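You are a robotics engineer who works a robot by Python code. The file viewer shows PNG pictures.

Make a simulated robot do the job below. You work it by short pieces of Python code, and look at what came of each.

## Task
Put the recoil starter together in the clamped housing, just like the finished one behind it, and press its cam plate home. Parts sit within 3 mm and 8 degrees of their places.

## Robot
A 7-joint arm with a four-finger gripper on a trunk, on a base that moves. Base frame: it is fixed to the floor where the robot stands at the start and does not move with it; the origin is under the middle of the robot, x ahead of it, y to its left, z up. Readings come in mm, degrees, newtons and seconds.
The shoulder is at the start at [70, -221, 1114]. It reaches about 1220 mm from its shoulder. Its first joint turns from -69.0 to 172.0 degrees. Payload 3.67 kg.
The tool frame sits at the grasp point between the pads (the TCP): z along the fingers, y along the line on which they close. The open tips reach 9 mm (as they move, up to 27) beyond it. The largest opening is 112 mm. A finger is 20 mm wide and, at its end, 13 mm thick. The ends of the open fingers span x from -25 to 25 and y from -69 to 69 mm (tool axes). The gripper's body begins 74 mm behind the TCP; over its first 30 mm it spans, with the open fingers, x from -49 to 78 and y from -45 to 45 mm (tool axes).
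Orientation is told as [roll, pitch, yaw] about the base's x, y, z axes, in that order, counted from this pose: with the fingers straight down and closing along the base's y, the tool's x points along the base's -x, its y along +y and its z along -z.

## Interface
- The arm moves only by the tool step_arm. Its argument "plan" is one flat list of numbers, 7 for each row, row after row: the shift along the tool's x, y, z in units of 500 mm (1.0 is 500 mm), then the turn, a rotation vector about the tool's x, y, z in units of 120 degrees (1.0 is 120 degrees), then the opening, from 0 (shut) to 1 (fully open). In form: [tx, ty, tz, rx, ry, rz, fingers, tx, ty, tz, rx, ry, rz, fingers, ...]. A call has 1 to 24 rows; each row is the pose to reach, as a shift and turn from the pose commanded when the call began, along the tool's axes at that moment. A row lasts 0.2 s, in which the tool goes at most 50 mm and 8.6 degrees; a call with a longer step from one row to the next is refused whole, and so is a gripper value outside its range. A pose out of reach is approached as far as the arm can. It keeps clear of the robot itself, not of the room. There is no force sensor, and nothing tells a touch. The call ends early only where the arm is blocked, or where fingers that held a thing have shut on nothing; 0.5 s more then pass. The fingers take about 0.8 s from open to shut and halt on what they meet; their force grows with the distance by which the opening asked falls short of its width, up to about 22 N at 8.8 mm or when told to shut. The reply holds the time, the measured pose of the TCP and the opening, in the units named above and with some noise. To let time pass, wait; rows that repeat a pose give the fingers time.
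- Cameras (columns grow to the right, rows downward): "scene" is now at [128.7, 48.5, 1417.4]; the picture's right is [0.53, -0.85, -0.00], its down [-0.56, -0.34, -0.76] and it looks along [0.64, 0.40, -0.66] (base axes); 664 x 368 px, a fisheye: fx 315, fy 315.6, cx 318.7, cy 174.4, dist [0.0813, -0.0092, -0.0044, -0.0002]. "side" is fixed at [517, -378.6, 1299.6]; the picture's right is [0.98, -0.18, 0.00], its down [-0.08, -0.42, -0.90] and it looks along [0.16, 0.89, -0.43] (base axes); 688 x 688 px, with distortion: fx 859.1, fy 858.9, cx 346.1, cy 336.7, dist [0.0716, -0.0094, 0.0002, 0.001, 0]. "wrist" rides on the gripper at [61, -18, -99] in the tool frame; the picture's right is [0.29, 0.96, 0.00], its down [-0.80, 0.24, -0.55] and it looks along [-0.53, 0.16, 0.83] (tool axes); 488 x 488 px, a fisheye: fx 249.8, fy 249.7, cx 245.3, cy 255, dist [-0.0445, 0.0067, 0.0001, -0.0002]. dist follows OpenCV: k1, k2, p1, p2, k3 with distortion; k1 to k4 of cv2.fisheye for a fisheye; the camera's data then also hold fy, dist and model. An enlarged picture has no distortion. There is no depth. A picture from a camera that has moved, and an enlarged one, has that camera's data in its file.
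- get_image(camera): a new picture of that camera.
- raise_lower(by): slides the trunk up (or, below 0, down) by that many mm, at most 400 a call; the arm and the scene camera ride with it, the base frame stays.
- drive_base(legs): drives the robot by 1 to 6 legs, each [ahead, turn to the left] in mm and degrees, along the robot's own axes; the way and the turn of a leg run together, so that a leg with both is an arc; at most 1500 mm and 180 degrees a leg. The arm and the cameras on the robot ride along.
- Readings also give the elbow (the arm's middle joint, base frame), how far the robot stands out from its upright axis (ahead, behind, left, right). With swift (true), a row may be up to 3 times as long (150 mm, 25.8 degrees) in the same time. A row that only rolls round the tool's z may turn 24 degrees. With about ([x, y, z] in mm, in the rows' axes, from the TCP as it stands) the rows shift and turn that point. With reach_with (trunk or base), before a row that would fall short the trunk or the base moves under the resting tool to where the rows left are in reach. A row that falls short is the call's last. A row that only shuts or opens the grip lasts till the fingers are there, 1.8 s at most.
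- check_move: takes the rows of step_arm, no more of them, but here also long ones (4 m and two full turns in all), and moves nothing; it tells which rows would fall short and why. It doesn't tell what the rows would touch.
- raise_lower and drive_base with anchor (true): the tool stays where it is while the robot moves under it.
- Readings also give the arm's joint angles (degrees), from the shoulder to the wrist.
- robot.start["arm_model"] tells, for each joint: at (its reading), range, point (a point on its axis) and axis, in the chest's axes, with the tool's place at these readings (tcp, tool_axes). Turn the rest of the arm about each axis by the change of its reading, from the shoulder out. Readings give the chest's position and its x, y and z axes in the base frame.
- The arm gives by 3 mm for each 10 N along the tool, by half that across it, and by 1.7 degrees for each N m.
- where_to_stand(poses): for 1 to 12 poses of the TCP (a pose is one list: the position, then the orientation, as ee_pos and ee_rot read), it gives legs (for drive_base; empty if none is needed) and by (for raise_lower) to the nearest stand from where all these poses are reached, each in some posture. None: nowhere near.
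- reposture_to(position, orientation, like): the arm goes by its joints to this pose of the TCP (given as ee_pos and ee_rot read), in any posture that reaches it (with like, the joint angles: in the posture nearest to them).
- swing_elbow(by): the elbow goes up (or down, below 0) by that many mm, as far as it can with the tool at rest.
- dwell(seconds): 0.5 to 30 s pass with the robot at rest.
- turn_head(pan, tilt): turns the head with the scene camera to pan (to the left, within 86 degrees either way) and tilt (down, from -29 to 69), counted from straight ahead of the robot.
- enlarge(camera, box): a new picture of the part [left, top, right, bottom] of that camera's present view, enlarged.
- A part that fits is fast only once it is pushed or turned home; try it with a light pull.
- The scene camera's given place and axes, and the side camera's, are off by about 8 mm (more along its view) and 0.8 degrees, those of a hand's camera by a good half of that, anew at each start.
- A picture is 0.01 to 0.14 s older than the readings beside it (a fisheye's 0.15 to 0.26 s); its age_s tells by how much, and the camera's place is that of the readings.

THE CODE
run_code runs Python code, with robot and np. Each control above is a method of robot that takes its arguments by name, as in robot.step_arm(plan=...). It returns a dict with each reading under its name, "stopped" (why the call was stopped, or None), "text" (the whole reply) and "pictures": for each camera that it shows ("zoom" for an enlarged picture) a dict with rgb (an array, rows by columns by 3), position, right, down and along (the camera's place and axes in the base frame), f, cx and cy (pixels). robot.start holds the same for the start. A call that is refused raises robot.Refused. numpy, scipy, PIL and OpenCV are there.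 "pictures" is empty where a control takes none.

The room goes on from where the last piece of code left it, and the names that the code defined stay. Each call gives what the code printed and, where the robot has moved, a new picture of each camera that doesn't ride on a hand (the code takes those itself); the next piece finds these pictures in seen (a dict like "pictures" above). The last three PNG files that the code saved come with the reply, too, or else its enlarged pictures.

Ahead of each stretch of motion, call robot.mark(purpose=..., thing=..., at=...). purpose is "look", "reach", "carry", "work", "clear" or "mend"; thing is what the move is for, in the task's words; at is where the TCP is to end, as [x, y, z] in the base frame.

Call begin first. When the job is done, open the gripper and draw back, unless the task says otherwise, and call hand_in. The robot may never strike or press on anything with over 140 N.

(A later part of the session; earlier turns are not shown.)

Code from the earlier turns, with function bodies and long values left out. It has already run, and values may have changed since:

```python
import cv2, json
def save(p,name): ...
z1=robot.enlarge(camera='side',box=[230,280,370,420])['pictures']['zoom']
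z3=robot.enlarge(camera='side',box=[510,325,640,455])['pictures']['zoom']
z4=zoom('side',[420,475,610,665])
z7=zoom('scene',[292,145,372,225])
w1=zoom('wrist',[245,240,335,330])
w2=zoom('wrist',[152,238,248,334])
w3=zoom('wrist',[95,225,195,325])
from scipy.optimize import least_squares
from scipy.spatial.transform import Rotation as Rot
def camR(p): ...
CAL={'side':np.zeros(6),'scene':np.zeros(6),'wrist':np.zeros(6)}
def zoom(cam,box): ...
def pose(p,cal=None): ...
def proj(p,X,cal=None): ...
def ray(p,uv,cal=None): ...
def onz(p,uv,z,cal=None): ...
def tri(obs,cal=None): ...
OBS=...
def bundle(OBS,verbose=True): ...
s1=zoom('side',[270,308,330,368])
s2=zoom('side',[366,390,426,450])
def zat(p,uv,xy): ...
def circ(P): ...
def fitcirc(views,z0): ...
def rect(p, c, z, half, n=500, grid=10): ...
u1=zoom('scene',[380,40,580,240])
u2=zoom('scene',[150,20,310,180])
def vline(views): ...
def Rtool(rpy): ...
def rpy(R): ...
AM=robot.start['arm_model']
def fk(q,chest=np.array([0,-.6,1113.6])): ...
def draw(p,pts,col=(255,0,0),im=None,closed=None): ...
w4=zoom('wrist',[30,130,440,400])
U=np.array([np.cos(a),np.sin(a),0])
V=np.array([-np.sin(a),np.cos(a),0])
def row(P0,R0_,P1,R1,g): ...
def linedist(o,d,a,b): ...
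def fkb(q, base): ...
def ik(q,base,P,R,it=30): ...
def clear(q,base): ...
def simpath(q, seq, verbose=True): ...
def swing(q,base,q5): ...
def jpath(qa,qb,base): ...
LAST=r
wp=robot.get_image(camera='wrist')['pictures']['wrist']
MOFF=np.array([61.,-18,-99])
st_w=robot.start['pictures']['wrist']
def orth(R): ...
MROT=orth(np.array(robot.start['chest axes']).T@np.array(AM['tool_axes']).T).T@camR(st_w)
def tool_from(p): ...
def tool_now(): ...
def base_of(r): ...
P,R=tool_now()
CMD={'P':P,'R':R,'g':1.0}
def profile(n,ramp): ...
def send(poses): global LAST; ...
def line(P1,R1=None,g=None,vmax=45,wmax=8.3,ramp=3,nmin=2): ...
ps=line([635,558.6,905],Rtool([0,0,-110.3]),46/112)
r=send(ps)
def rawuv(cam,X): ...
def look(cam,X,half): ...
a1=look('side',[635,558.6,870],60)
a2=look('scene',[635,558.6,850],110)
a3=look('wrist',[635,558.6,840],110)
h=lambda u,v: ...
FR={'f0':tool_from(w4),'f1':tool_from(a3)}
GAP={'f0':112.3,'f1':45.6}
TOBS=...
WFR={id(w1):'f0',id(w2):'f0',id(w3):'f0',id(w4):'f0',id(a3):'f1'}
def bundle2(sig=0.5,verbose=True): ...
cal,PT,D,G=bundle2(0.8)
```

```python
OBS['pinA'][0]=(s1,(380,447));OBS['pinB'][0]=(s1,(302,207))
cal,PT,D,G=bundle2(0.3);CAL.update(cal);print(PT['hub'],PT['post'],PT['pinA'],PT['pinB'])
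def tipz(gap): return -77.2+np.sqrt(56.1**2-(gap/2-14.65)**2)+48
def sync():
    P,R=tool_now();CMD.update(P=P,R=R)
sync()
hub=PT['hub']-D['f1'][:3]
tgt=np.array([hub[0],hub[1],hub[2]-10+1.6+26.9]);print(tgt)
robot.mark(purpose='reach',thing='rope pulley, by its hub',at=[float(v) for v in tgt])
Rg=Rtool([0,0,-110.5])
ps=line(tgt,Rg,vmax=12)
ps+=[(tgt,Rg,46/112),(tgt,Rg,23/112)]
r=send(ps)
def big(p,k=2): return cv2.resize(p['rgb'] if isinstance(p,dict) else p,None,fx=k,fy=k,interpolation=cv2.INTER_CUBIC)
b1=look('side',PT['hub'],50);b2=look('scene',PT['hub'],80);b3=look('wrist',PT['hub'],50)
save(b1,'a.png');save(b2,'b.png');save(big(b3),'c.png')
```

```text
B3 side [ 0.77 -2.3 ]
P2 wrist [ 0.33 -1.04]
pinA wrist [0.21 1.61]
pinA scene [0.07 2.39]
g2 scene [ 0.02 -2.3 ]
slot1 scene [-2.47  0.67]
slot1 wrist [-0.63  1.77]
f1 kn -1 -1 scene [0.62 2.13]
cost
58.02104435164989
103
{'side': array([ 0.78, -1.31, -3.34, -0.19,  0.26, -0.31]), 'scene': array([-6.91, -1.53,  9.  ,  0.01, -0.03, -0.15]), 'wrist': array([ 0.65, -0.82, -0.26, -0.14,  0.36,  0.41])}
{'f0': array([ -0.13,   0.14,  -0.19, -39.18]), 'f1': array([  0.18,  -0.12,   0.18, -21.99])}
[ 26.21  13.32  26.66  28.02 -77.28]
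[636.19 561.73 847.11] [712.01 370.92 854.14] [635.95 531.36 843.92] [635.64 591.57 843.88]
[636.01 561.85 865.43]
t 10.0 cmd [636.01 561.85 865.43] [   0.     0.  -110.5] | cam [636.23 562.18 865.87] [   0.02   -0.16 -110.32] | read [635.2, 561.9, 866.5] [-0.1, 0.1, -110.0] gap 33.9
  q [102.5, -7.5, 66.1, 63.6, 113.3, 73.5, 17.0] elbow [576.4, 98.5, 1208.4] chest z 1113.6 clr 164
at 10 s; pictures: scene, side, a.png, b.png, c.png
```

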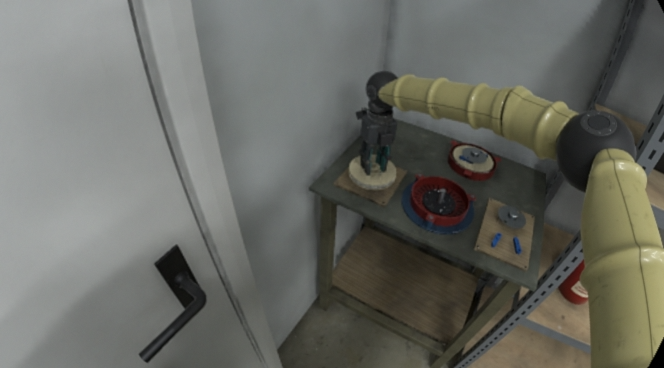

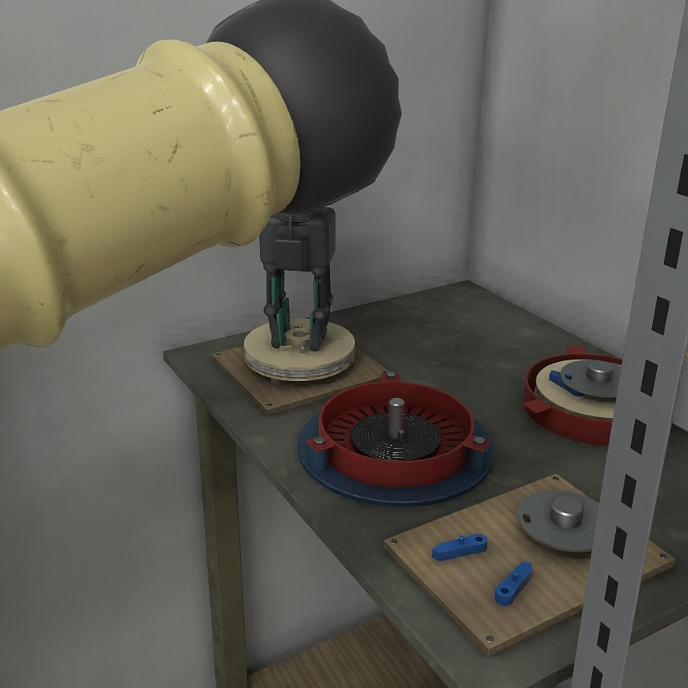

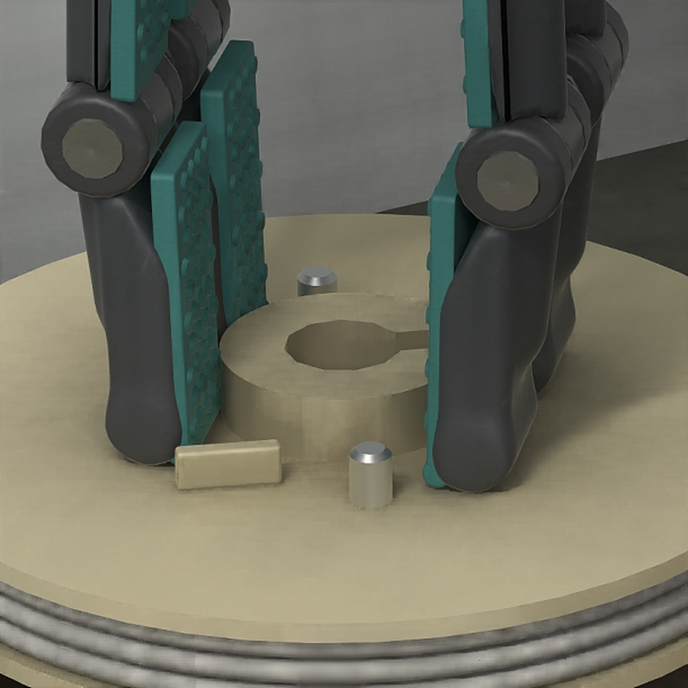

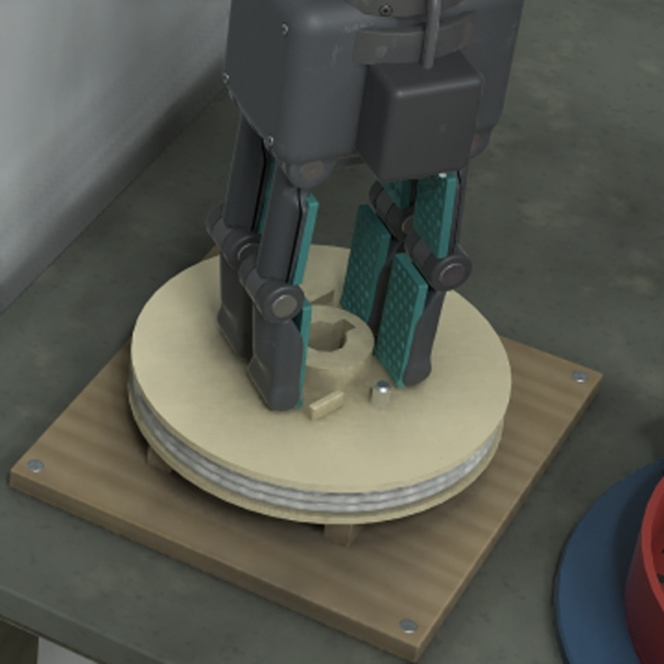

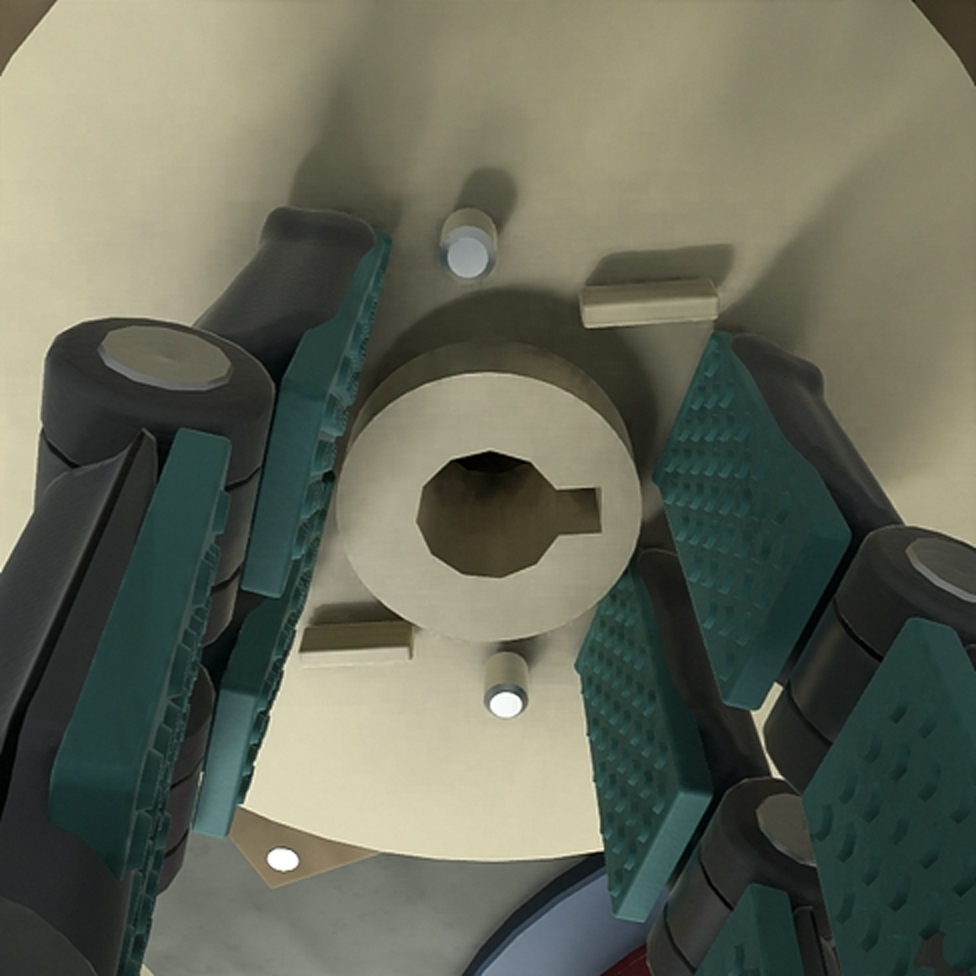

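```python
Pt,Rt=tool_from(b3)
for nm,o in dict(hub=[(b1,(342,345)),(b2,(323,336)),(b3,h(489,511))],pinA=[(b1,(370,449)),(b2,(381,384)),(b3,h(506,703))],pinB=[(b1,(318,273)),(b3,h(467,258))]).items():
    X,e=tri(o);print(nm,X,e,Rt.T@(X-Pt))
bore=[h(*uv) for uv in [(533,464),(498,451),(460,455),(429,478),(417,512),(422,547),(452,571),(501,577),(536,563)]]
print(circ([onz(b3,uv,847.1) for uv in bore]))
print(circ([onz(b3,h(*uv),847.1) for uv in [(337,505),(490,372),(641,505),(497,641),(385,410),(596,412),(385,600)]]))
for sy,o in ((-1,[(b1,(92,147)),(b2,(283,305))]),(1,[(b1,(508,180)),(b2,(453,272))])):
    X,e=tri(o);print('knuckle',e,Rt.T@(X-Pt))
tips=[Pt+Rt@np.array([x,y,26.8]) for x in (-25,-5,5,25) for y in (-16.95,16.95)]+[Pt+Rt@np.array([x,y,-21.2]) for x in (-26.2,26.2) for y in (-30.3,30.3)]
save(big(draw(b3,tips)),'a.png');save(draw(b1,tips),'b.png')
```

```text
hub [635.74 562.22 846.95] [0.04, 0.35, 0.35] [-0.09 -0.48 18.92]
pinA [635.63 532.06 845.01] [0.18, 0.72, 0.69] [-28.39   9.89  20.94]
pinB [635.88 591.29 845.2 ] [0.08, 0.08] [ 27.24 -10.44  20.6 ]
(array([635.84, 561.25]), np.float64(8.647245591304388), array([ 0.06,  0.05,  0.05, -0.11, -0.26,  0.3 ,  0.06, -0.13, -0.03]))
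(array([636.1 , 561.34]), np.float64(17.90657336464212), array([ 0.11,  0.11, -0.08,  0.21, -0.04, -0.05, -0.27]))
knuckle [0.2, 0.2] [-23.78 -30.77 -20.32]
knuckle [0.68, 0.68] [-26.89  30.31 -22.55]
at 10 s; pictures: a.png, b.png
```

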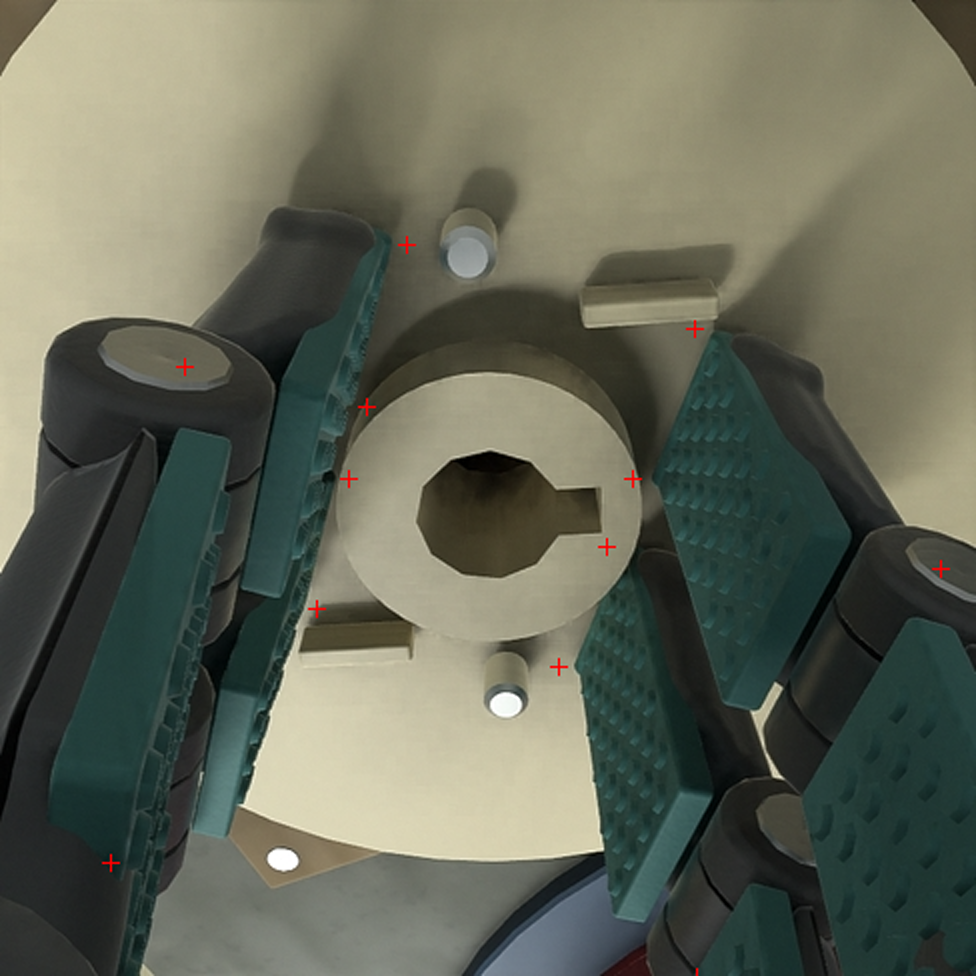

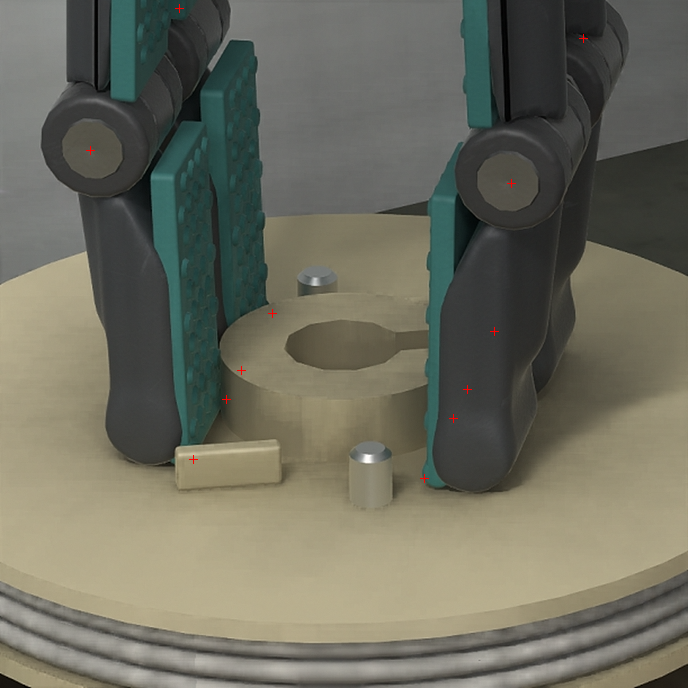

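```python
b1=look('side',PT['hub'],50);b2=look('scene',PT['hub'],80);b3=look('wrist',PT['hub'],50)
Pt,Rt=tool_from(b3);print(Pt,rpy(Rt),b3['age_s'])
save(big(draw(b3,tips)),'a.png');save(draw(b2,tips),'b.png')
```

```text
[636.23 562.18 865.87] [   0.02   -0.16 -110.32] 0.237
at 10 s; pictures: a.png, b.png
```

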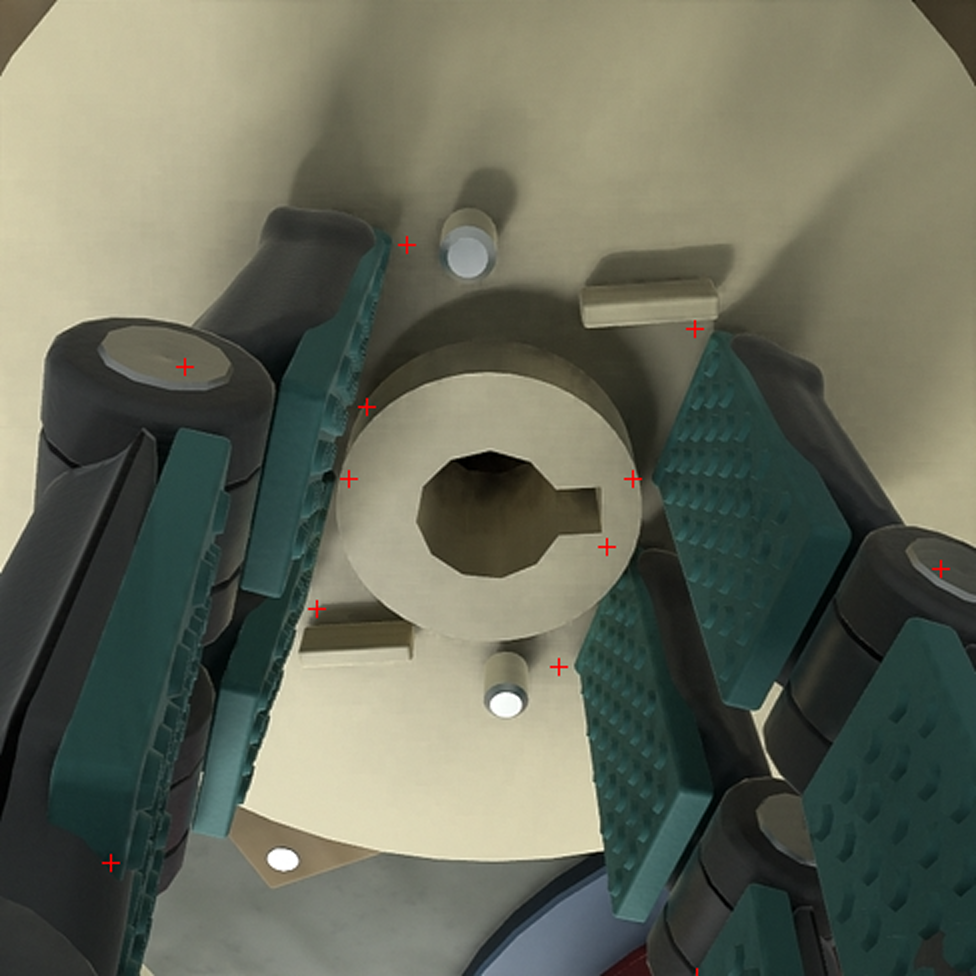

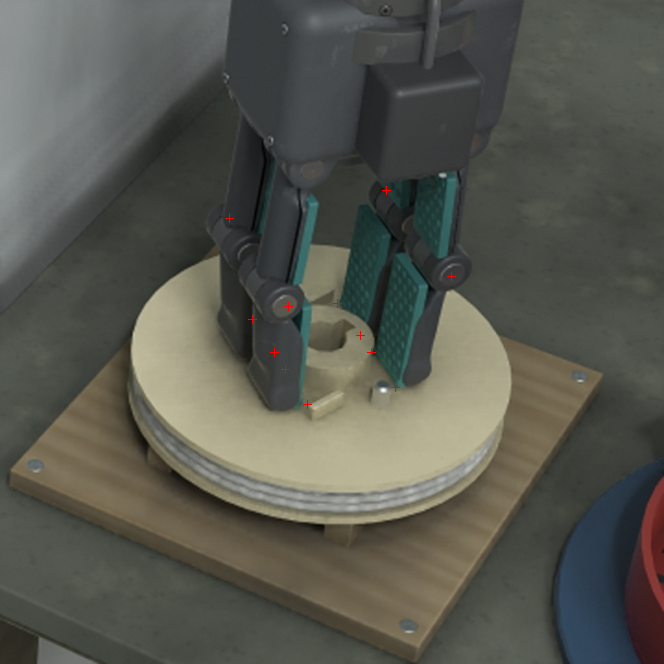

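```python
up=vline([(u1,(397,127)),(u1,(160,660)),(z3,(625,0)),(z3,(512,687)),(z4,(665,0)),(z4,(556,687))]);print(up)
UP=np.array([up,up+35*U[:2],up-35*V[:2]])
def clear(q,base):
    p,r,pts,ax=fkb(q,base)
    S=[(pts[5]-ax[4]*s,np.interp(s,[0,120,264,364,406,440],[45,40,43,46,58,58])) for s in range(0,441,20)]+[(pts[3],66)]
    S+=[(pts[3]+(pts[1]-pts[3])*t,62) for t in (.1,.2,.3)]+[(p-r[:,2]*110+r[:,0]*x,62) for x in (-30,30)]
    C=np.array([s[0][:2] for s in S]);Rr=np.array([s[1] for s in S])
    return (np.linalg.norm(C[:,None]-UP[None],axis=2)-Rr[:,None]).min()
B=base_of(LAST);q0=np.array(LAST['joint angles'])
print('no swing');simpath(q0,[(B,(636,562,866),-110),(B,(712,371,920),-179),(B,(712,371,860),-179)])
for q5 in (135,145,155):
    q=swing(q0,B,q5);print('swing',np.round(q),np.round(fkb(q,B)[2][3]))
    q=simpath(q,[(B,(636,562,866),-110),(B,(636,562,920),-110),(B,(712,371,920),-179),(B,(712,371,860),-179)])
qh=swing(q,B,160);print(np.round(qh),np.round(fkb(qh,B)[2][3]))
for qq in (q,qh):
    print('S1');simpath(qq,[(B,(712,371,860),-179),(B,(781,160,837),-138),(B,(665,405,862),-68),(B,(693,180,837),-169),(B,(758,334,862),-68),(B,(825,196,852),-200),(B,(712,371,880),-200)])
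    print('S2');simpath(qq,[(B,(712,371,860),-179),(B,(693,180,837),-169),(B,(758,334,862),-68),(B,(781,160,837),-138),(B,(665,405,862),-68),(B,(825,196,852),-200),(B,(712,371,880),-200)])
    print('S3');simpath(qq,[(B,(712,371,860),-179),(B,(781,160,837),-138),(B,(758,334,862),-248),(B,(693,180,837),-169),(B,(665,405,862),-248),(B,(825,196,852),-290),(B,(712,371,880),-290)])
```

```text
[750.72  17.21]
no swing
(712, 371, 920) -179 q [115.  11.  57.  84. 120.  67.  81.] elbow [ 615.  -68. 1313.] az 82 clr 37 err 0.0
(712, 371, 860) -179 q [111.  10.  54.  84. 117.  63.  82.] elbow [ 624.  -57. 1283.] az 83 clr 28 err 0.0
swing [112. -14.  48.  64. 135.  63.  10.] [ 529.  132. 1280.]
(636, 562, 920) -110 q [115. -13.  50.  63. 136.  67.   9.] elbow [ 523.  124. 1307.] az 79 clr 184 err 0.0
(712, 371, 920) -179 q [128.  -2.  34.  84. 148.  53.  65.] elbow [ 530.   14. 1408.] az 66 clr 124 err 0.0
(712, 371, 860) -179 q [124.  -3.  32.  84. 147.  48.  66.] elbow [ 544.   31. 1378.] az 67 clr 118 err 0.0
swing [116. -17.  41.  64. 145.  60.   5.] [ 503.  150. 1302.]
(636, 562, 920) -110 q [119. -16.  43.  63. 146.  64.   4.] elbow [ 497.  141. 1328.] az 74 clr 215 err 0.0
(712, 371, 920) -179 q [131.  -8.  26.  84. 161.  50.  56.] elbow [ 493.   51. 1427.] az 57 clr 169 err 0.0
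(712, 371, 860) -179 q [127.  -9.  24.  84. 160.  45.  57.] elbow [ 508.   68. 1395.] az 58 clr 163 err 0.0
swing [119. -20.  35.  64. 155.  58.   0.] [ 477.  168. 1317.]
(636, 562, 920) -110 q [122. -20.  36.  63. 156.  61.  -0.] elbow [ 470.  158. 1343.] az 70 clr 247 err 0.0
(712, 371, 920) -179 q [132.  -9.  24.  84. 164.  49.  54.] elbow [ 485.   59. 1430.] az 55 clr 179 err 0.0
(712, 371, 860) -179 q [128. -10.  23.  84. 163.  45.  55.] elbow [ 500.   77. 1398.] az 56 clr 174 err 0.0
[127.  -9.  24.  84. 160.  45.  57.] [ 507.   69. 1396.]
S1
(781, 160, 837) -138 q [128.  11.  21.  96. 143.  41.  14.] elbow [ 575. -107. 1402.] az 56 clr 13 err 0.0
(665, 405, 862) -68 q [119.   0.  44.  86. 131.  54. -32.] elbow [ 571.   13. 1346.] az 80 clr 25 err 0.0
(693, 180, 837) -169 q [134.   2.  17. 107. 154.  32.  44.] elbow [ 519.  -39. 1450.] az 55 clr 92 err 0.0
(758, 334, 862) -68 q [117.   8.  42.  83. 130.  57. -40.] elbow [ 603.  -50. 1329.] az 72 clr 40 err 0.0
(825, 196, 852) -200 q [127.   2.  14.  87. 162.  43.  62.] elbow [ 555.  -32. 1401.] az 42 clr 40 err 0.0
(712, 371, 880) -200 q [129. -10.  23.  85. 164.  46.  75.] elbow [ 494.   72. 1409.] az 55 clr 54 err 0.0
S2
(693, 180, 837) -169 q [134.   2.  17. 107. 154.  32.  44.] elbow [ 519.  -39. 1450.] az 55 clr 100 err 0.0
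(758, 334, 862) -68 q [117.   8.  42.  83. 130.  57. -40.] elbow [ 603.  -50. 1329.] az 72 clr 40 err 0.0
(781, 160, 837) -138 q [127.  13.  22.  96. 141.  42.  16.] elbow [ 579. -116. 1397.] az 58 clr 9 err 0.0
(665, 405, 862) -68 q [119.   1.  45.  86. 130.  55. -31.] elbow [ 576.    8. 1341.] az 81 clr 21 err 0.0
(825, 196, 852) -200 q [127.   2.  14.  87. 161.  43.  62.] elbow [ 556.  -33. 1401.] az 42 clr 40 err 0.0
(712, 371, 880) -200 q [129. -10.  23.  85. 164.  46.  75.] elbow [ 494.   72. 1409.] az 55 clr 54 err 0.0
S3
(781, 160, 837) -138 q [128.  11.  21.  96. 143.  41.  14.] elbow [ 575. -107. 1402.] az 56 clr 13 err 0.0
(758, 334, 862) -248 q [127.  -8.  20.  83. 164.  46. 119.] elbow [ 518.   54. 1394.] az 51 clr 26 err 0.0
(693, 180, 837) -169 q [130.  12.  26. 107. 133.  39.  60.] elbow [ 565. -113. 1418.] az 71 clr 65 err 0.0
(665, 405, 862) -248 q [129. -14.  25.  86. 164.  44. 128.] elbow [ 476.  100. 1405.] az 60 clr 75 err 0.0
(825, 196, 852) -290 q [128.   1.  13.  87. 164.  43. 150.] elbow [ 551.  -24. 1403.] az 40 clr 45 err 0.0
(712, 371, 880) -290 q [129. -10.  23.  85. 164.  46. 165.] elbow [ 494.   72. 1409.] az 55 clr 58 err 0.0
S1
(781, 160, 837) -138 q [127.  13.  22.  96. 140.  42.  16.] elbow [ 580. -117. 1397.] az 58 clr 9 err 0.0
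(665, 405, 862) -68 q [119.   1.  45.  86. 130.  55. -31.] elbow [ 576.    8. 1341.] az 81 clr 21 err 0.0
(693, 180, 837) -169 q [134.   3.  18. 107. 151.  32.  46.] elbow [ 525.  -49. 1447.] az 57 clr 85 err 0.0
(758, 334, 862) -68 q [117.   9.  43.  83. 128.  57. -39.] elbow [ 607.  -55. 1323.] az 73 clr 36 err 0.0
(825, 196, 852) -200 q [127.   4.  15.  87. 159.  43.  64.] elbow [ 561.  -41. 1398.] az 44 clr 34 err 0.0
(712, 371, 880) -200 q [129. -10.  23.  85. 164.  46.  75.] elbow [ 494.   72. 1409.] az 55 clr 48 err 0.0
S2
(693, 180, 837) -169 q [134.   3.  18. 107. 151.  32.  46.] elbow [ 524.  -48. 1448.] az 57 clr 95 err 0.0
(758, 334, 862) -68 q [117.   9.  43.  83. 128.  57. -39.] elbow [ 607.  -55. 1324.] az 73 clr 36 err 0.0
(781, 160, 837) -138 q [127.  14.  24.  96. 138.  43.  17.] elbow [ 584. -125. 1392.] az 59 clr 5 err 0.0
(665, 405, 862) -68 q [118.   2.  46.  86. 128.  56. -30.] elbow [ 581.    4. 1336.] az 82 clr 17 err 0.0
(825, 196, 852) -200 q [127.   4.  16.  87. 159.  44.  64.] elbow [ 561.  -42. 1398.] az 44 clr 33 err 0.0
(712, 371, 880) -200 q [129. -10.  23.  85. 164.  46.  75.] elbow [ 494.   72. 1409.] az 55 clr 47 err 0.0
S3
(781, 160, 837) -138 q [127.  13.  22.  96. 140.  42.  16.] elbow [ 580. -117. 1397.] az 58 clr 9 err 0.0
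(758, 334, 862) -248 q [127.  -8.  20.  83. 164.  46. 119.] elbow [ 518.   54. 1394.] az 51 clr 21 err 0.0
(693, 180, 837) -169 q [130.  12.  26. 107. 133.  39.  60.] elbow [ 565. -113. 1418.] az 71 clr 65 err 0.0
(665, 405, 862) -248 q [129. -14.  25.  86. 164.  44. 128.] elbow [ 476.  100. 1405.] az 60 clr 75 err 0.0
(825, 196, 852) -290 q [128.   1.  13.  87. 164.  43. 150.] elbow [ 551.  -24. 1403.] az 40 clr 45 err 0.0
(712, 371, 880) -290 q [129. -10.  23.  85. 164.  46. 165.] elbow [ 494.   72. 1409.] az 55 clr 58 err 0.0
at 10 s; pictures: none, as the robot has not moved
```

```python
def arc(P1,R1,g,zc,vmax=40,wmax=8.3,rad=25,ramp=3,gat=0.0,zone=None):
    # up to height zc, across, down to P1, with rounded corners; turn during the crossing
    P0,Ra,g0=CMD['P'].copy(),CMD['R'],CMD['g'];P1=np.array(P1,float)
    A=np.r_[P0[:2],max(zc,P0[2])];Bq=np.r_[P1[:2],max(zc,P1[2])]
    def seg(a,b,n=60): return [a+(b-a)*t for t in np.linspace(0,1,n,endpoint=False)]
    def bez(a,b,c,n=60): return [(1-t)**2*a+2*t*(1-t)*b+t*t*c for t in np.linspace(0,1,n,endpoint=False)]
    L=np.linalg.norm(Bq-A);e=(Bq-A)/L;zv=np.array([0,0,1.])
    r1=min(rad,A[2]-P0[2],L/2);r2=min(rad,Bq[2]-P1[2],L/2)
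    pts=np.array(seg(P0,A-zv*r1)+bez(A-zv*r1,A,A+e*r1)+seg(A+e*r1,Bq-e*r2)+bez(Bq-e*r2,Bq,Bq-zv*r2)+seg(Bq-zv*r2,P1)+[P1])
    f=np.linalg.norm(pts[:,:2]-P0[:2],axis=1)/np.linalg.norm(P1[:2]-P0[:2])
    rv=Rot.from_matrix(R1@Ra.T).as_rotvec();an=np.degrees(np.linalg.norm(rv))
    cost=np.maximum(np.linalg.norm(np.diff(pts,axis=0),axis=1)/vmax,np.diff(f)*an/wmax)+1e-9
    T=np.r_[0,np.cumsum(cost)];n=3
    while np.diff(np.r_[0,profile(n,min(ramp,n/2))]).max()*T[-1]>1:n+=1
    out=[]
    for t in profile(n,min(ramp,n/2))*T[-1]:
        p=np.array([np.interp(t,T,pts[:,k]) for k in range(3)]);ff=np.interp(t,T,f)
        out.append((p,Rot.from_rotvec(rv*ff).as_matrix()@Ra,g if ff>=gat else g0))
    return out
def predict(ps):
    q=np.array(LAST['joint angles']);Bs=base_of(LAST);c=[];em=0
    for p,r_,g in ps:
        q,e=ik(q,Bs,p,r_);c.append(round(clear(q,Bs)));em=max(em,e)
    print('pred q',np.round(q),'clr',c,'err %.1f'%em);return q,min(c)
# key direction
zs=PT['post'][2]-41.5
tb=[onz(s2,uv,zs) for uv in [(364,560),(395,582),(434,569)]];pb=onz(s2,(341,517),zs);m=(tb[1]+tb[2])/2-pb
print('key',np.degrees(np.arctan2(m[1],m[0])),pb,onz(s2,(353,125),PT['post'][2]))
tgt=np.array([712.3,370.9,908])
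robot.mark(purpose='carry',thing='rope pulley onto the housing post',at=[712.3,370.9,860])
r=robot.swing_elbow(by=90);LAST=r;print(r['text'])
sync()
ps=arc(tgt,Rtool([0,0,-179.3]),23/112,918,vmax=30,rad=18);ps+=[ps[-1]]
print(len(ps));q,c=predict(ps)
if c>25:
    r=send(ps)
    X=[712,371,880]
    c1=look('side',X,85);c2=look('scene',X,100);c3=look('wrist',X,50)
    save(c1,'a.png');save(c2,'b.png');save(big(c3),'c.png')
```

```text
key -68.26124690430622 [712.59 370.86 812.64] [712.43 371.26 854.14]
time: 11.4
ee_pos: [635.3, 561.5, 866.6]
ee_rot: [-0.3, 0.1, -110.1]
finger_gap: 33.3
joint angles: [115.4, -16.8, 41.6, 63.6, 144.6, 60.3, 5.2]
elbow: [506.2, 149.3, 1300.4]
trunk travel left (down, up): [-562.0, 278.0]
robot x, y, heading: [2.7, -2.4, 21.4]
stands out: [865.0, 280.0, 368.0, 306.0]
chest position: [0.2, -0.9, 1113.5]
chest axes: [[0.9292, 0.3695, -0.0003], [-0.3695, 0.9292, 0.0004], [0.0004, -0.0003, 1.0]]
head pan, tilt: [31.7, 40.9]
14
pred q [130.  -8.  26.  84. 160.  49.  57.] clr [213, 213, 213, 205, 196, 188, 182, 178, 174, 170, 168, 165, 165, 165] err 0.0
t 14.4 cmd [712.3 370.9 908. ] [   0.     0.  -179.3] | cam [710.59 371.88 909.73] [   0.24    0.23 -179.43] | read [710.5, 370.2, 909.2] [0.2, 0.4, -179.4] gap 33.3
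  q [125.1, 0.8, 37.8, 84.9, 140.6, 54.0, 70.1] elbow [550.4, -1.7, 1387.7] chest z 1114.1 clr 101
at 14 s; pictures: scene, side, a.png, b.png, c.png
```

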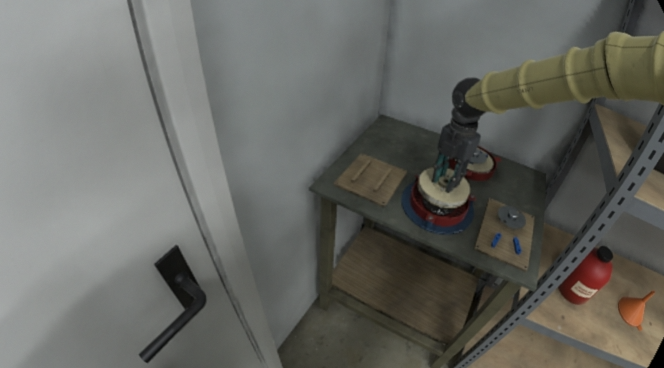

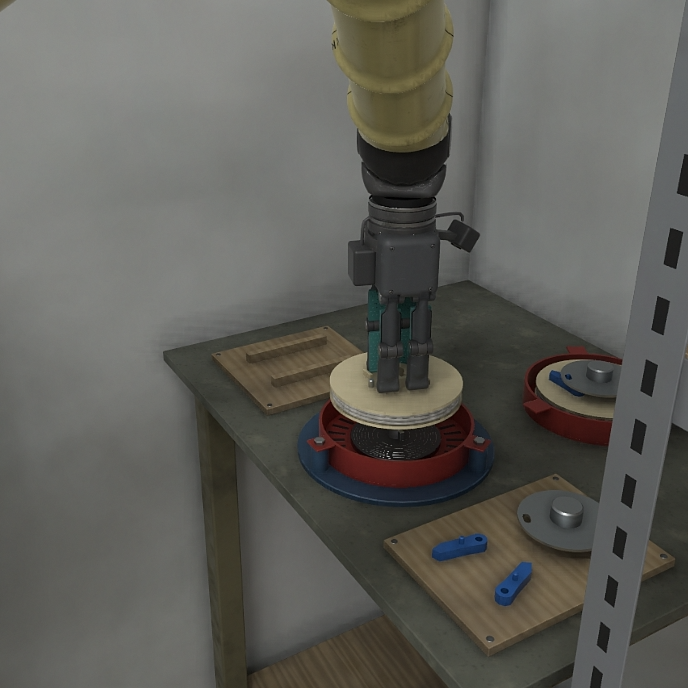

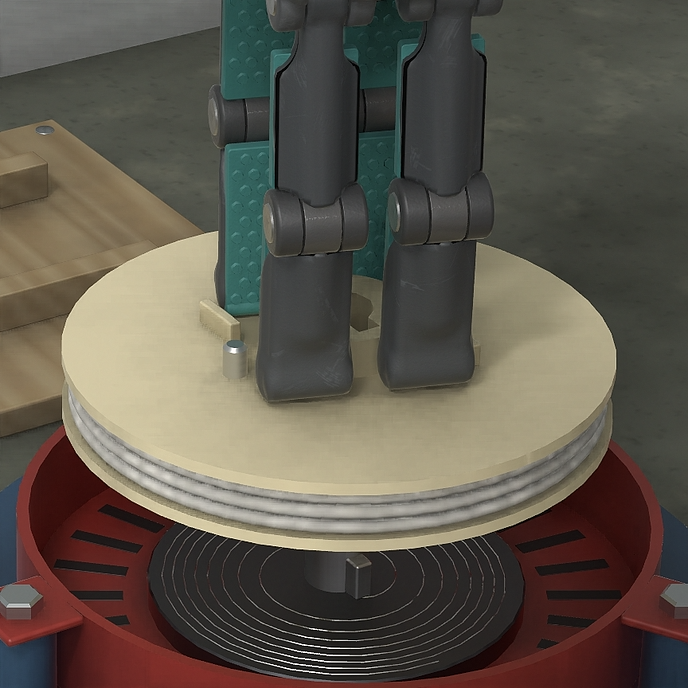

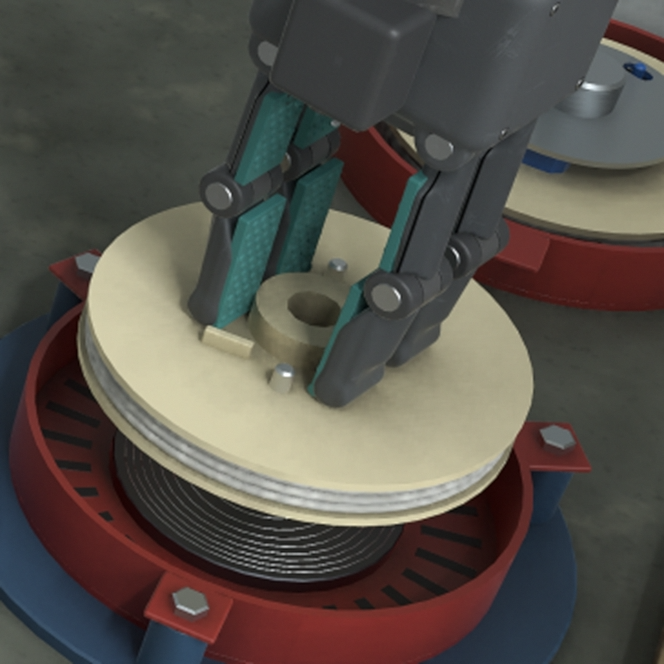

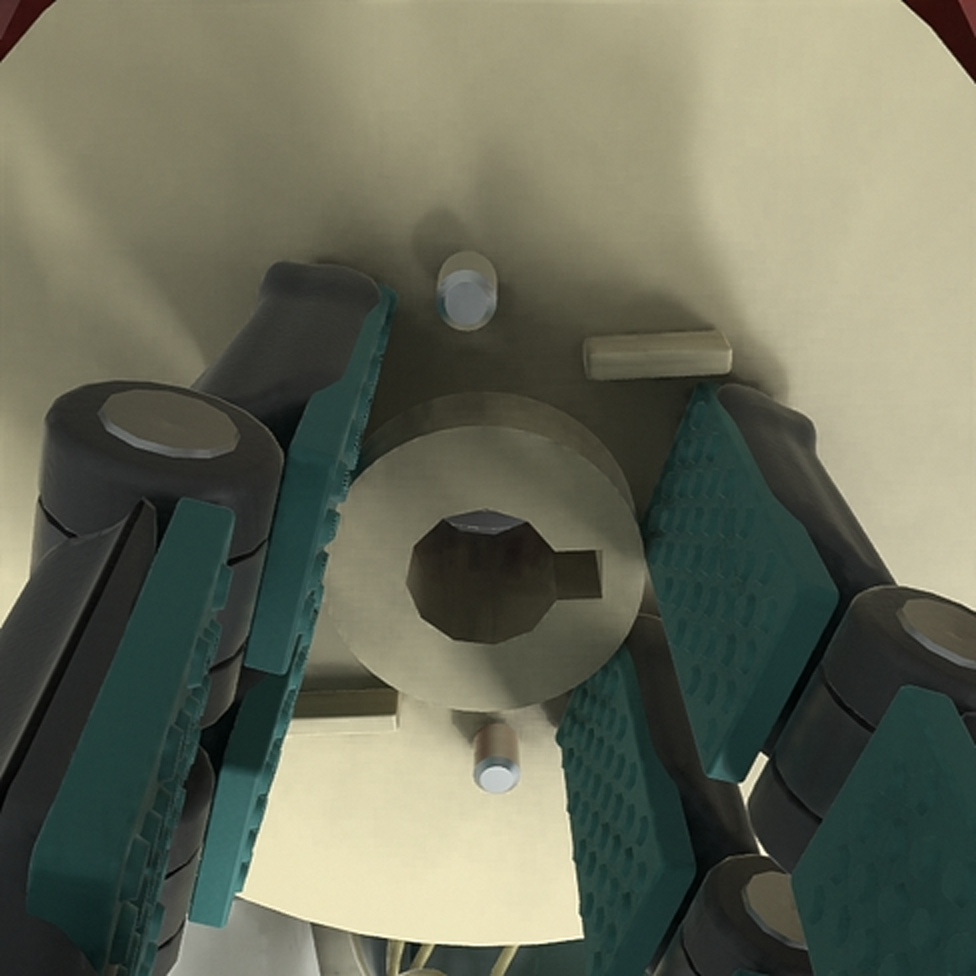

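```python
from scipy.ndimage import map_coordinates, gaussian_filter
OBS['B1']+=[(c2,(190,600)),(c1,(17,595))];OBS['B2']+=[(c2,(557,436))];OBS['P3']+=[(c1,(45,130))]
FR['f2']=tool_from(c3);GAP['f2']=33.3;WFR[id(c3)]='f2'
TOBS+=[('f2','kn',-1,-1,c2,(219,196)),('f2','kn',-1,1,c2,(386,297)),('f2','bp',-1,1,c2,(439,146)),('f2','kn',-1,-1,c1,(213,121)),('f2','kn',-1,1,c1,(267,226)),('f2','kn',1,-1,c3,h(168,421))]
OBS['hub2']=[(c2,(312,309)),(c3,h(481,571))]
OBS['pinA2']=[(c1,(234,344)),(c2,(284,369)),(c3,h(497,779))]
OBS['pinB2']=[(c2,(338,263)),(c3,h(466,304))]
OBS['pinA']=[(s1,(380,440)),(w1,(162,258)),(a2,(385,380))];OBS['pinB']=[(s1,(302,199)),(w1,(295,288)),(a3,h(477,520))]
cal,PT,D,G=bundle2(0.4);CAL.update(cal)
for k in ('post','hub2','pinA2','pinB2'):print(k,PT[k])
def edges(p,X,Tn,w=6,sig=1.0):
    # X: 3D points, Tn: 3D tangents; strongest edge across each
    im=gaussian_filter(p['rgb'].astype(float),(sig,sig,0));uv=proj(p,X);t=proj(p,X+Tn*.1)-uv;t/=np.linalg.norm(t,axis=1)[:,None];n=np.c_[t[:,1],-t[:,0]]
    s=np.arange(-w,w+.01,.25);Q=uv[:,None]+n[:,None]*s[None,:,None]
    v=np.stack([map_coordinates(im[...,c],[Q[...,1],Q[...,0]],order=3,mode='nearest') for c in range(3)],-1)
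    g=np.linalg.norm(np.gradient(v,axis=1),axis=2);k=g.argmax(1)
    return uv+n*s[k][:,None],g.max(1)
def ring(c,r_,a0=0,a1=360,n=60):
    a=np.radians(np.linspace(a0,a1,n));return np.array(c)+r_*np.c_[np.cos(a),np.sin(a),0*a],np.c_[-np.sin(a),np.cos(a),0*a]
def fitring(views,c,r_,w=6,fixr=False,fixz=False):
    x=np.r_[c,r_].astype(float)
    for it in range(3):
        E=[(p,edges(p,*ring(x[:3],x[3],a0,a1,40),w=w if it==0 else max(2.5,w/2))[0]) for p,a0,a1 in views]
        def res(y): return np.r_[np.concatenate([[np.linalg.norm(onz(p,uv,y[2])[:2]-y[:2])-y[3] for uv in e] for p,e in E]),(y[3]-r_)*(100 if fixr else 0),(y[2]-c[2])*(100 if fixz else 0)]
        s=least_squares(res,x,loss='soft_l1',f_scale=.1);x=s.x
    return x,round(float(np.median(np.abs(s.fun))),3)
print('rim side+scene',fitring([(c1,-10,55),(c1,110,175),(c2,75,150),(c2,-80,-25)],[711.5,371.5,881],68,w=9))
print('rim side only',fitring([(c1,-60,55),(c1,110,290)],[711.5,371.5,881],68,w=7,fixz=True))
print('hub wrist',fitring([(c3,-50,70),(c3,-130,-200)],[710.5,371.5,891],18,w=7,fixr=True))
print('post',fitring([(s2,200,340),(s2,20,150),(z7,0,360),(w2,0,360)],PT['post'],6.6,w=3))
d=PT['pinB2']-PT['pinA2'];print('keyway',np.degrees(np.arctan2(d[1],d[0]))-90,(PT['pinB2']+PT['pinA2'])/2)
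d=onz(c3,h(466,304),889)-onz(c3,h(497,779),889);print('keyway w',np.degrees(np.arctan2(d[1],d[0]))-90,np.linalg.norm(d))
```

```text
B2 side [ 0.42 -2.15]
B3 side [ 0.44 -2.97]
P2 wrist [ 0.2  -1.21]
P3 side [245.25 183.53]
pinA side [-3.79  7.84]
pinA wrist [0.36 2.89]
pinA scene [0.06 3.04]
pinB side [-5.1   8.13]
pinB wrist [0.03 1.67]
g2 scene [-0.   -2.37]
slot1 scene [-2.5   0.64]
slot1 wrist [-0.63  1.78]
f1 kn -1 -1 scene [0.76 1.95]
cost
799.1898521547379
125
{'side': array([-0.21, -2.71, -3.4 , -0.31,  0.32, -0.27]), 'scene': array([-7.92, -1.48,  9.36, -0.03,  0.05, -0.16]), 'wrist': array([ 0.57, -0.98,  0.86, -0.12,  0.27,  0.43])}
{'f0': array([ -0.58,   0.73,   0.09, -38.24]), 'f1': array([  0.26,  -0.43,   0.44, -20.96]), 'f2': array([  0.08,  -0.12,  -0.63, -19.37])}
[ 25.72  13.24  26.08  28.07 -76.2 ]
post [711.84 370.66 853.69]
hub2 [710.3  371.98 888.11]
pinA2 [681.64 361.2  886.78]
pinB2 [737.89 381.77 886.61]
rim side+scene (array([710.86, 371.82, 878.48,  68.28]), 0.132)
rim side only (array([709.91, 368.76, 881.  ,  67.45]), 0.284)
hub wrist (array([709.91, 371.72, 889.83,  18.  ]), 0.049)
post (array([712.32, 370.97, 853.79,   6.59]), 0.171)
keyway -69.90823910432056 [709.76 371.49 886.69]
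keyway w -69.89260841274825 59.17712298465697
at 14 s; pictures: none, as the robot has not moved
```

```python
OBS['P4'].append(OBS['P3'].pop())
for k in ('pinA','pinB'): OBS[k]=OBS[k][1:]
OBS.pop('slot1')
cal,PT,D,G=bundle2(0.4);CAL.update(cal)
for k in ('post','hub2','pinA2','pinB2'):print(k,PT[k])
print('rim side+scene',fitring([(c1,-10,55),(c1,110,175),(c2,75,150),(c2,-80,-25)],[711,371.8,879],68,w=6))
xr,_=fitring([(c1,-60,55),(c1,110,290),(c2,75,335)],[711,371.8,879],68,w=4);print('rim all',xr,_)
print('hub wrist',fitring([(c3,-50,70),(c3,-130,-200)],[710.5,371.5,890],18,w=7,fixr=True))
print('post',fitring([(s2,200,340),(s2,20,150),(z7,0,360),(w2,0,360)],PT['post'],6.6,w=3))
print('housing rim',fitring([(c1,170,190),(c1,215,235),(c1,-25,10),(c2,110,185),(c2,215,305)],[712.3,371,832.7],80,w=4))
print('rim0',fitring([(z1,0,360),(a2,100,380),(a3,0,150)],[636.2,561.7,837.2],68,w=4),PT['hub'])
save(draw(c1,ring(xr[:3],xr[3])[0],closed=True),'a.png');save(draw(c2,ring(xr[:3],xr[3])[0],closed=True),'b.png')
```

```text
B3 side [ 0.41 -2.07]
pinA scene [-0.6  5.8]
g2 scene [-0.01 -2.18]
cost
64.25706111549785
118
{'side': array([ 0.15, -1.34, -2.75, -0.17,  0.3 , -0.28]), 'scene': array([-7.79, -1.78,  9.  , -0.01,  0.04, -0.16]), 'wrist': array([ 0.55, -0.62,  0.4 , -0.12,  0.28,  0.43])}
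{'f0': array([ -0.49,   0.7 ,   0.01, -38.85]), 'f1': array([  0.25,  -0.43,   0.55, -21.68]), 'f2': array([  0.08,  -0.11,  -0.6 , -20.02])}
[ 25.71  13.23  26.06  28.07 -76.8 ]
post [711.76 370.66 854.49]
hub2 [710.3  372.01 888.82]
pinA2 [681.66 361.23 887.49]
pinB2 [737.88 381.8  887.33]
rim side+scene (array([710.81, 371.87, 879.36,  68.21]), 0.11)
rim all [710.53 371.64 880.    67.92] 0.245
hub wrist (array([709.87, 371.72, 890.43,  18.  ]), 0.033)
post (array([712.2 , 370.91, 854.71,   6.59]), 0.131)
housing rim (array([711.95, 370.76, 833.5 ,  80.93]), 0.09)
rim0 (array([635.78, 561.2 , 837.69,  67.99]), 0.116) [635.97 561.17 847.56]
at 14 s; pictures: a.png, b.png
```

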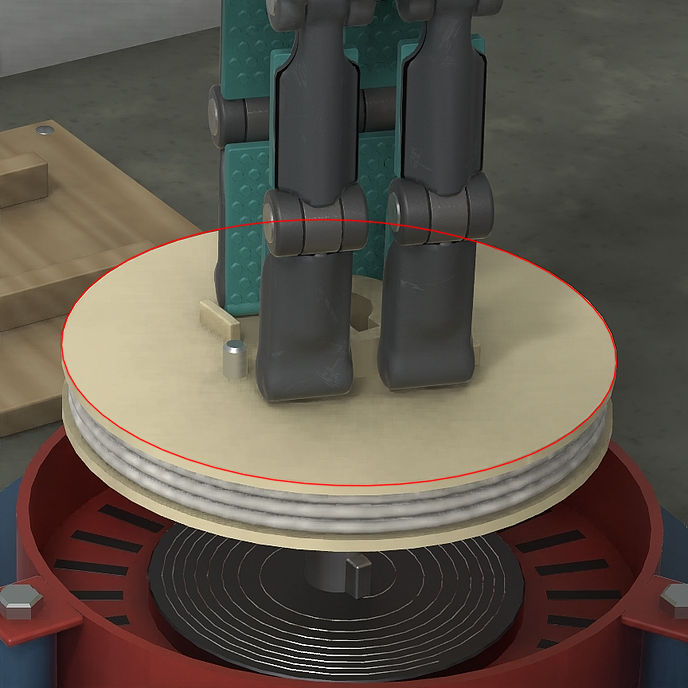

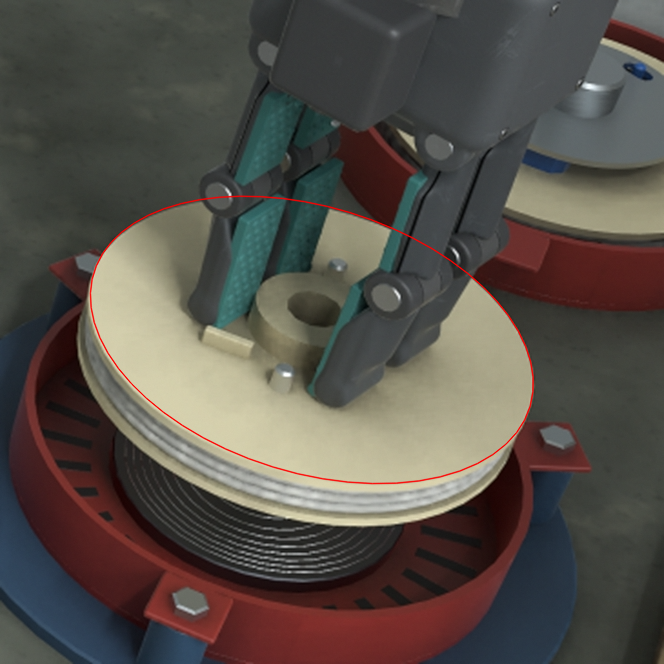

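```python
sync();Pc=CMD['P'].copy();Rn=Rtool([0,0,rpy(CMD['R'])[2]+1.5])
xy=Pc[:2]+[1.5,-0.85]
ps=[(np.r_[xy,Pc[2]-dz],Rn,23/112) for dz in (1,3,6,10,14,17)]
r=send(ps)
P,R=tool_now()
if P[2]-CMD['P'][2]<2 and not r['stopped']:
    ps=line(np.r_[xy,Pc[2]-48.8],Rn,vmax=7,ramp=2);ps+=[ps[-1]]
    r=send(ps)
X=[712,371,840]
d1=look('side',X,90);d2=look('scene',X,100);d3=look('wrist',X,50)
save(d1,'a.png');save(d2,'b.png');save(big(d3),'c.png')
```

```text
t 15.9 cmd [712.09 371.03 892.73] [   0.      0.   -177.93] | cam [714.09 370.47 891.28] [  -0.16   -0.3  -177.84] | read [712.1, 369.6, 891.3] [-0.1, -0.3, -177.8] gap 33.3
  q [123.5, 1.2, 37.8, 84.7, 139.8, 53.1, 68.7] elbow [562.7, -2.7, 1378.2] chest z 1114.1 clr 92
t 17.6 cmd [712.09 371.03 860.93] [   0.      0.   -177.93] | cam [713.02 369.45 860.3 ] [  -0.14   -0.22 -177.86] | read [711.8, 369.7, 860.7] [0.0, -0.2, -177.8] gap 33.3
  q [121.4, 0.6, 37.0, 84.6, 138.6, 51.2, 69.4] elbow [566.0, 8.1, 1360.2] chest z 1114.1 clr 88
at 18 s; pictures: scene, side, a.png, b.png, c.png
```

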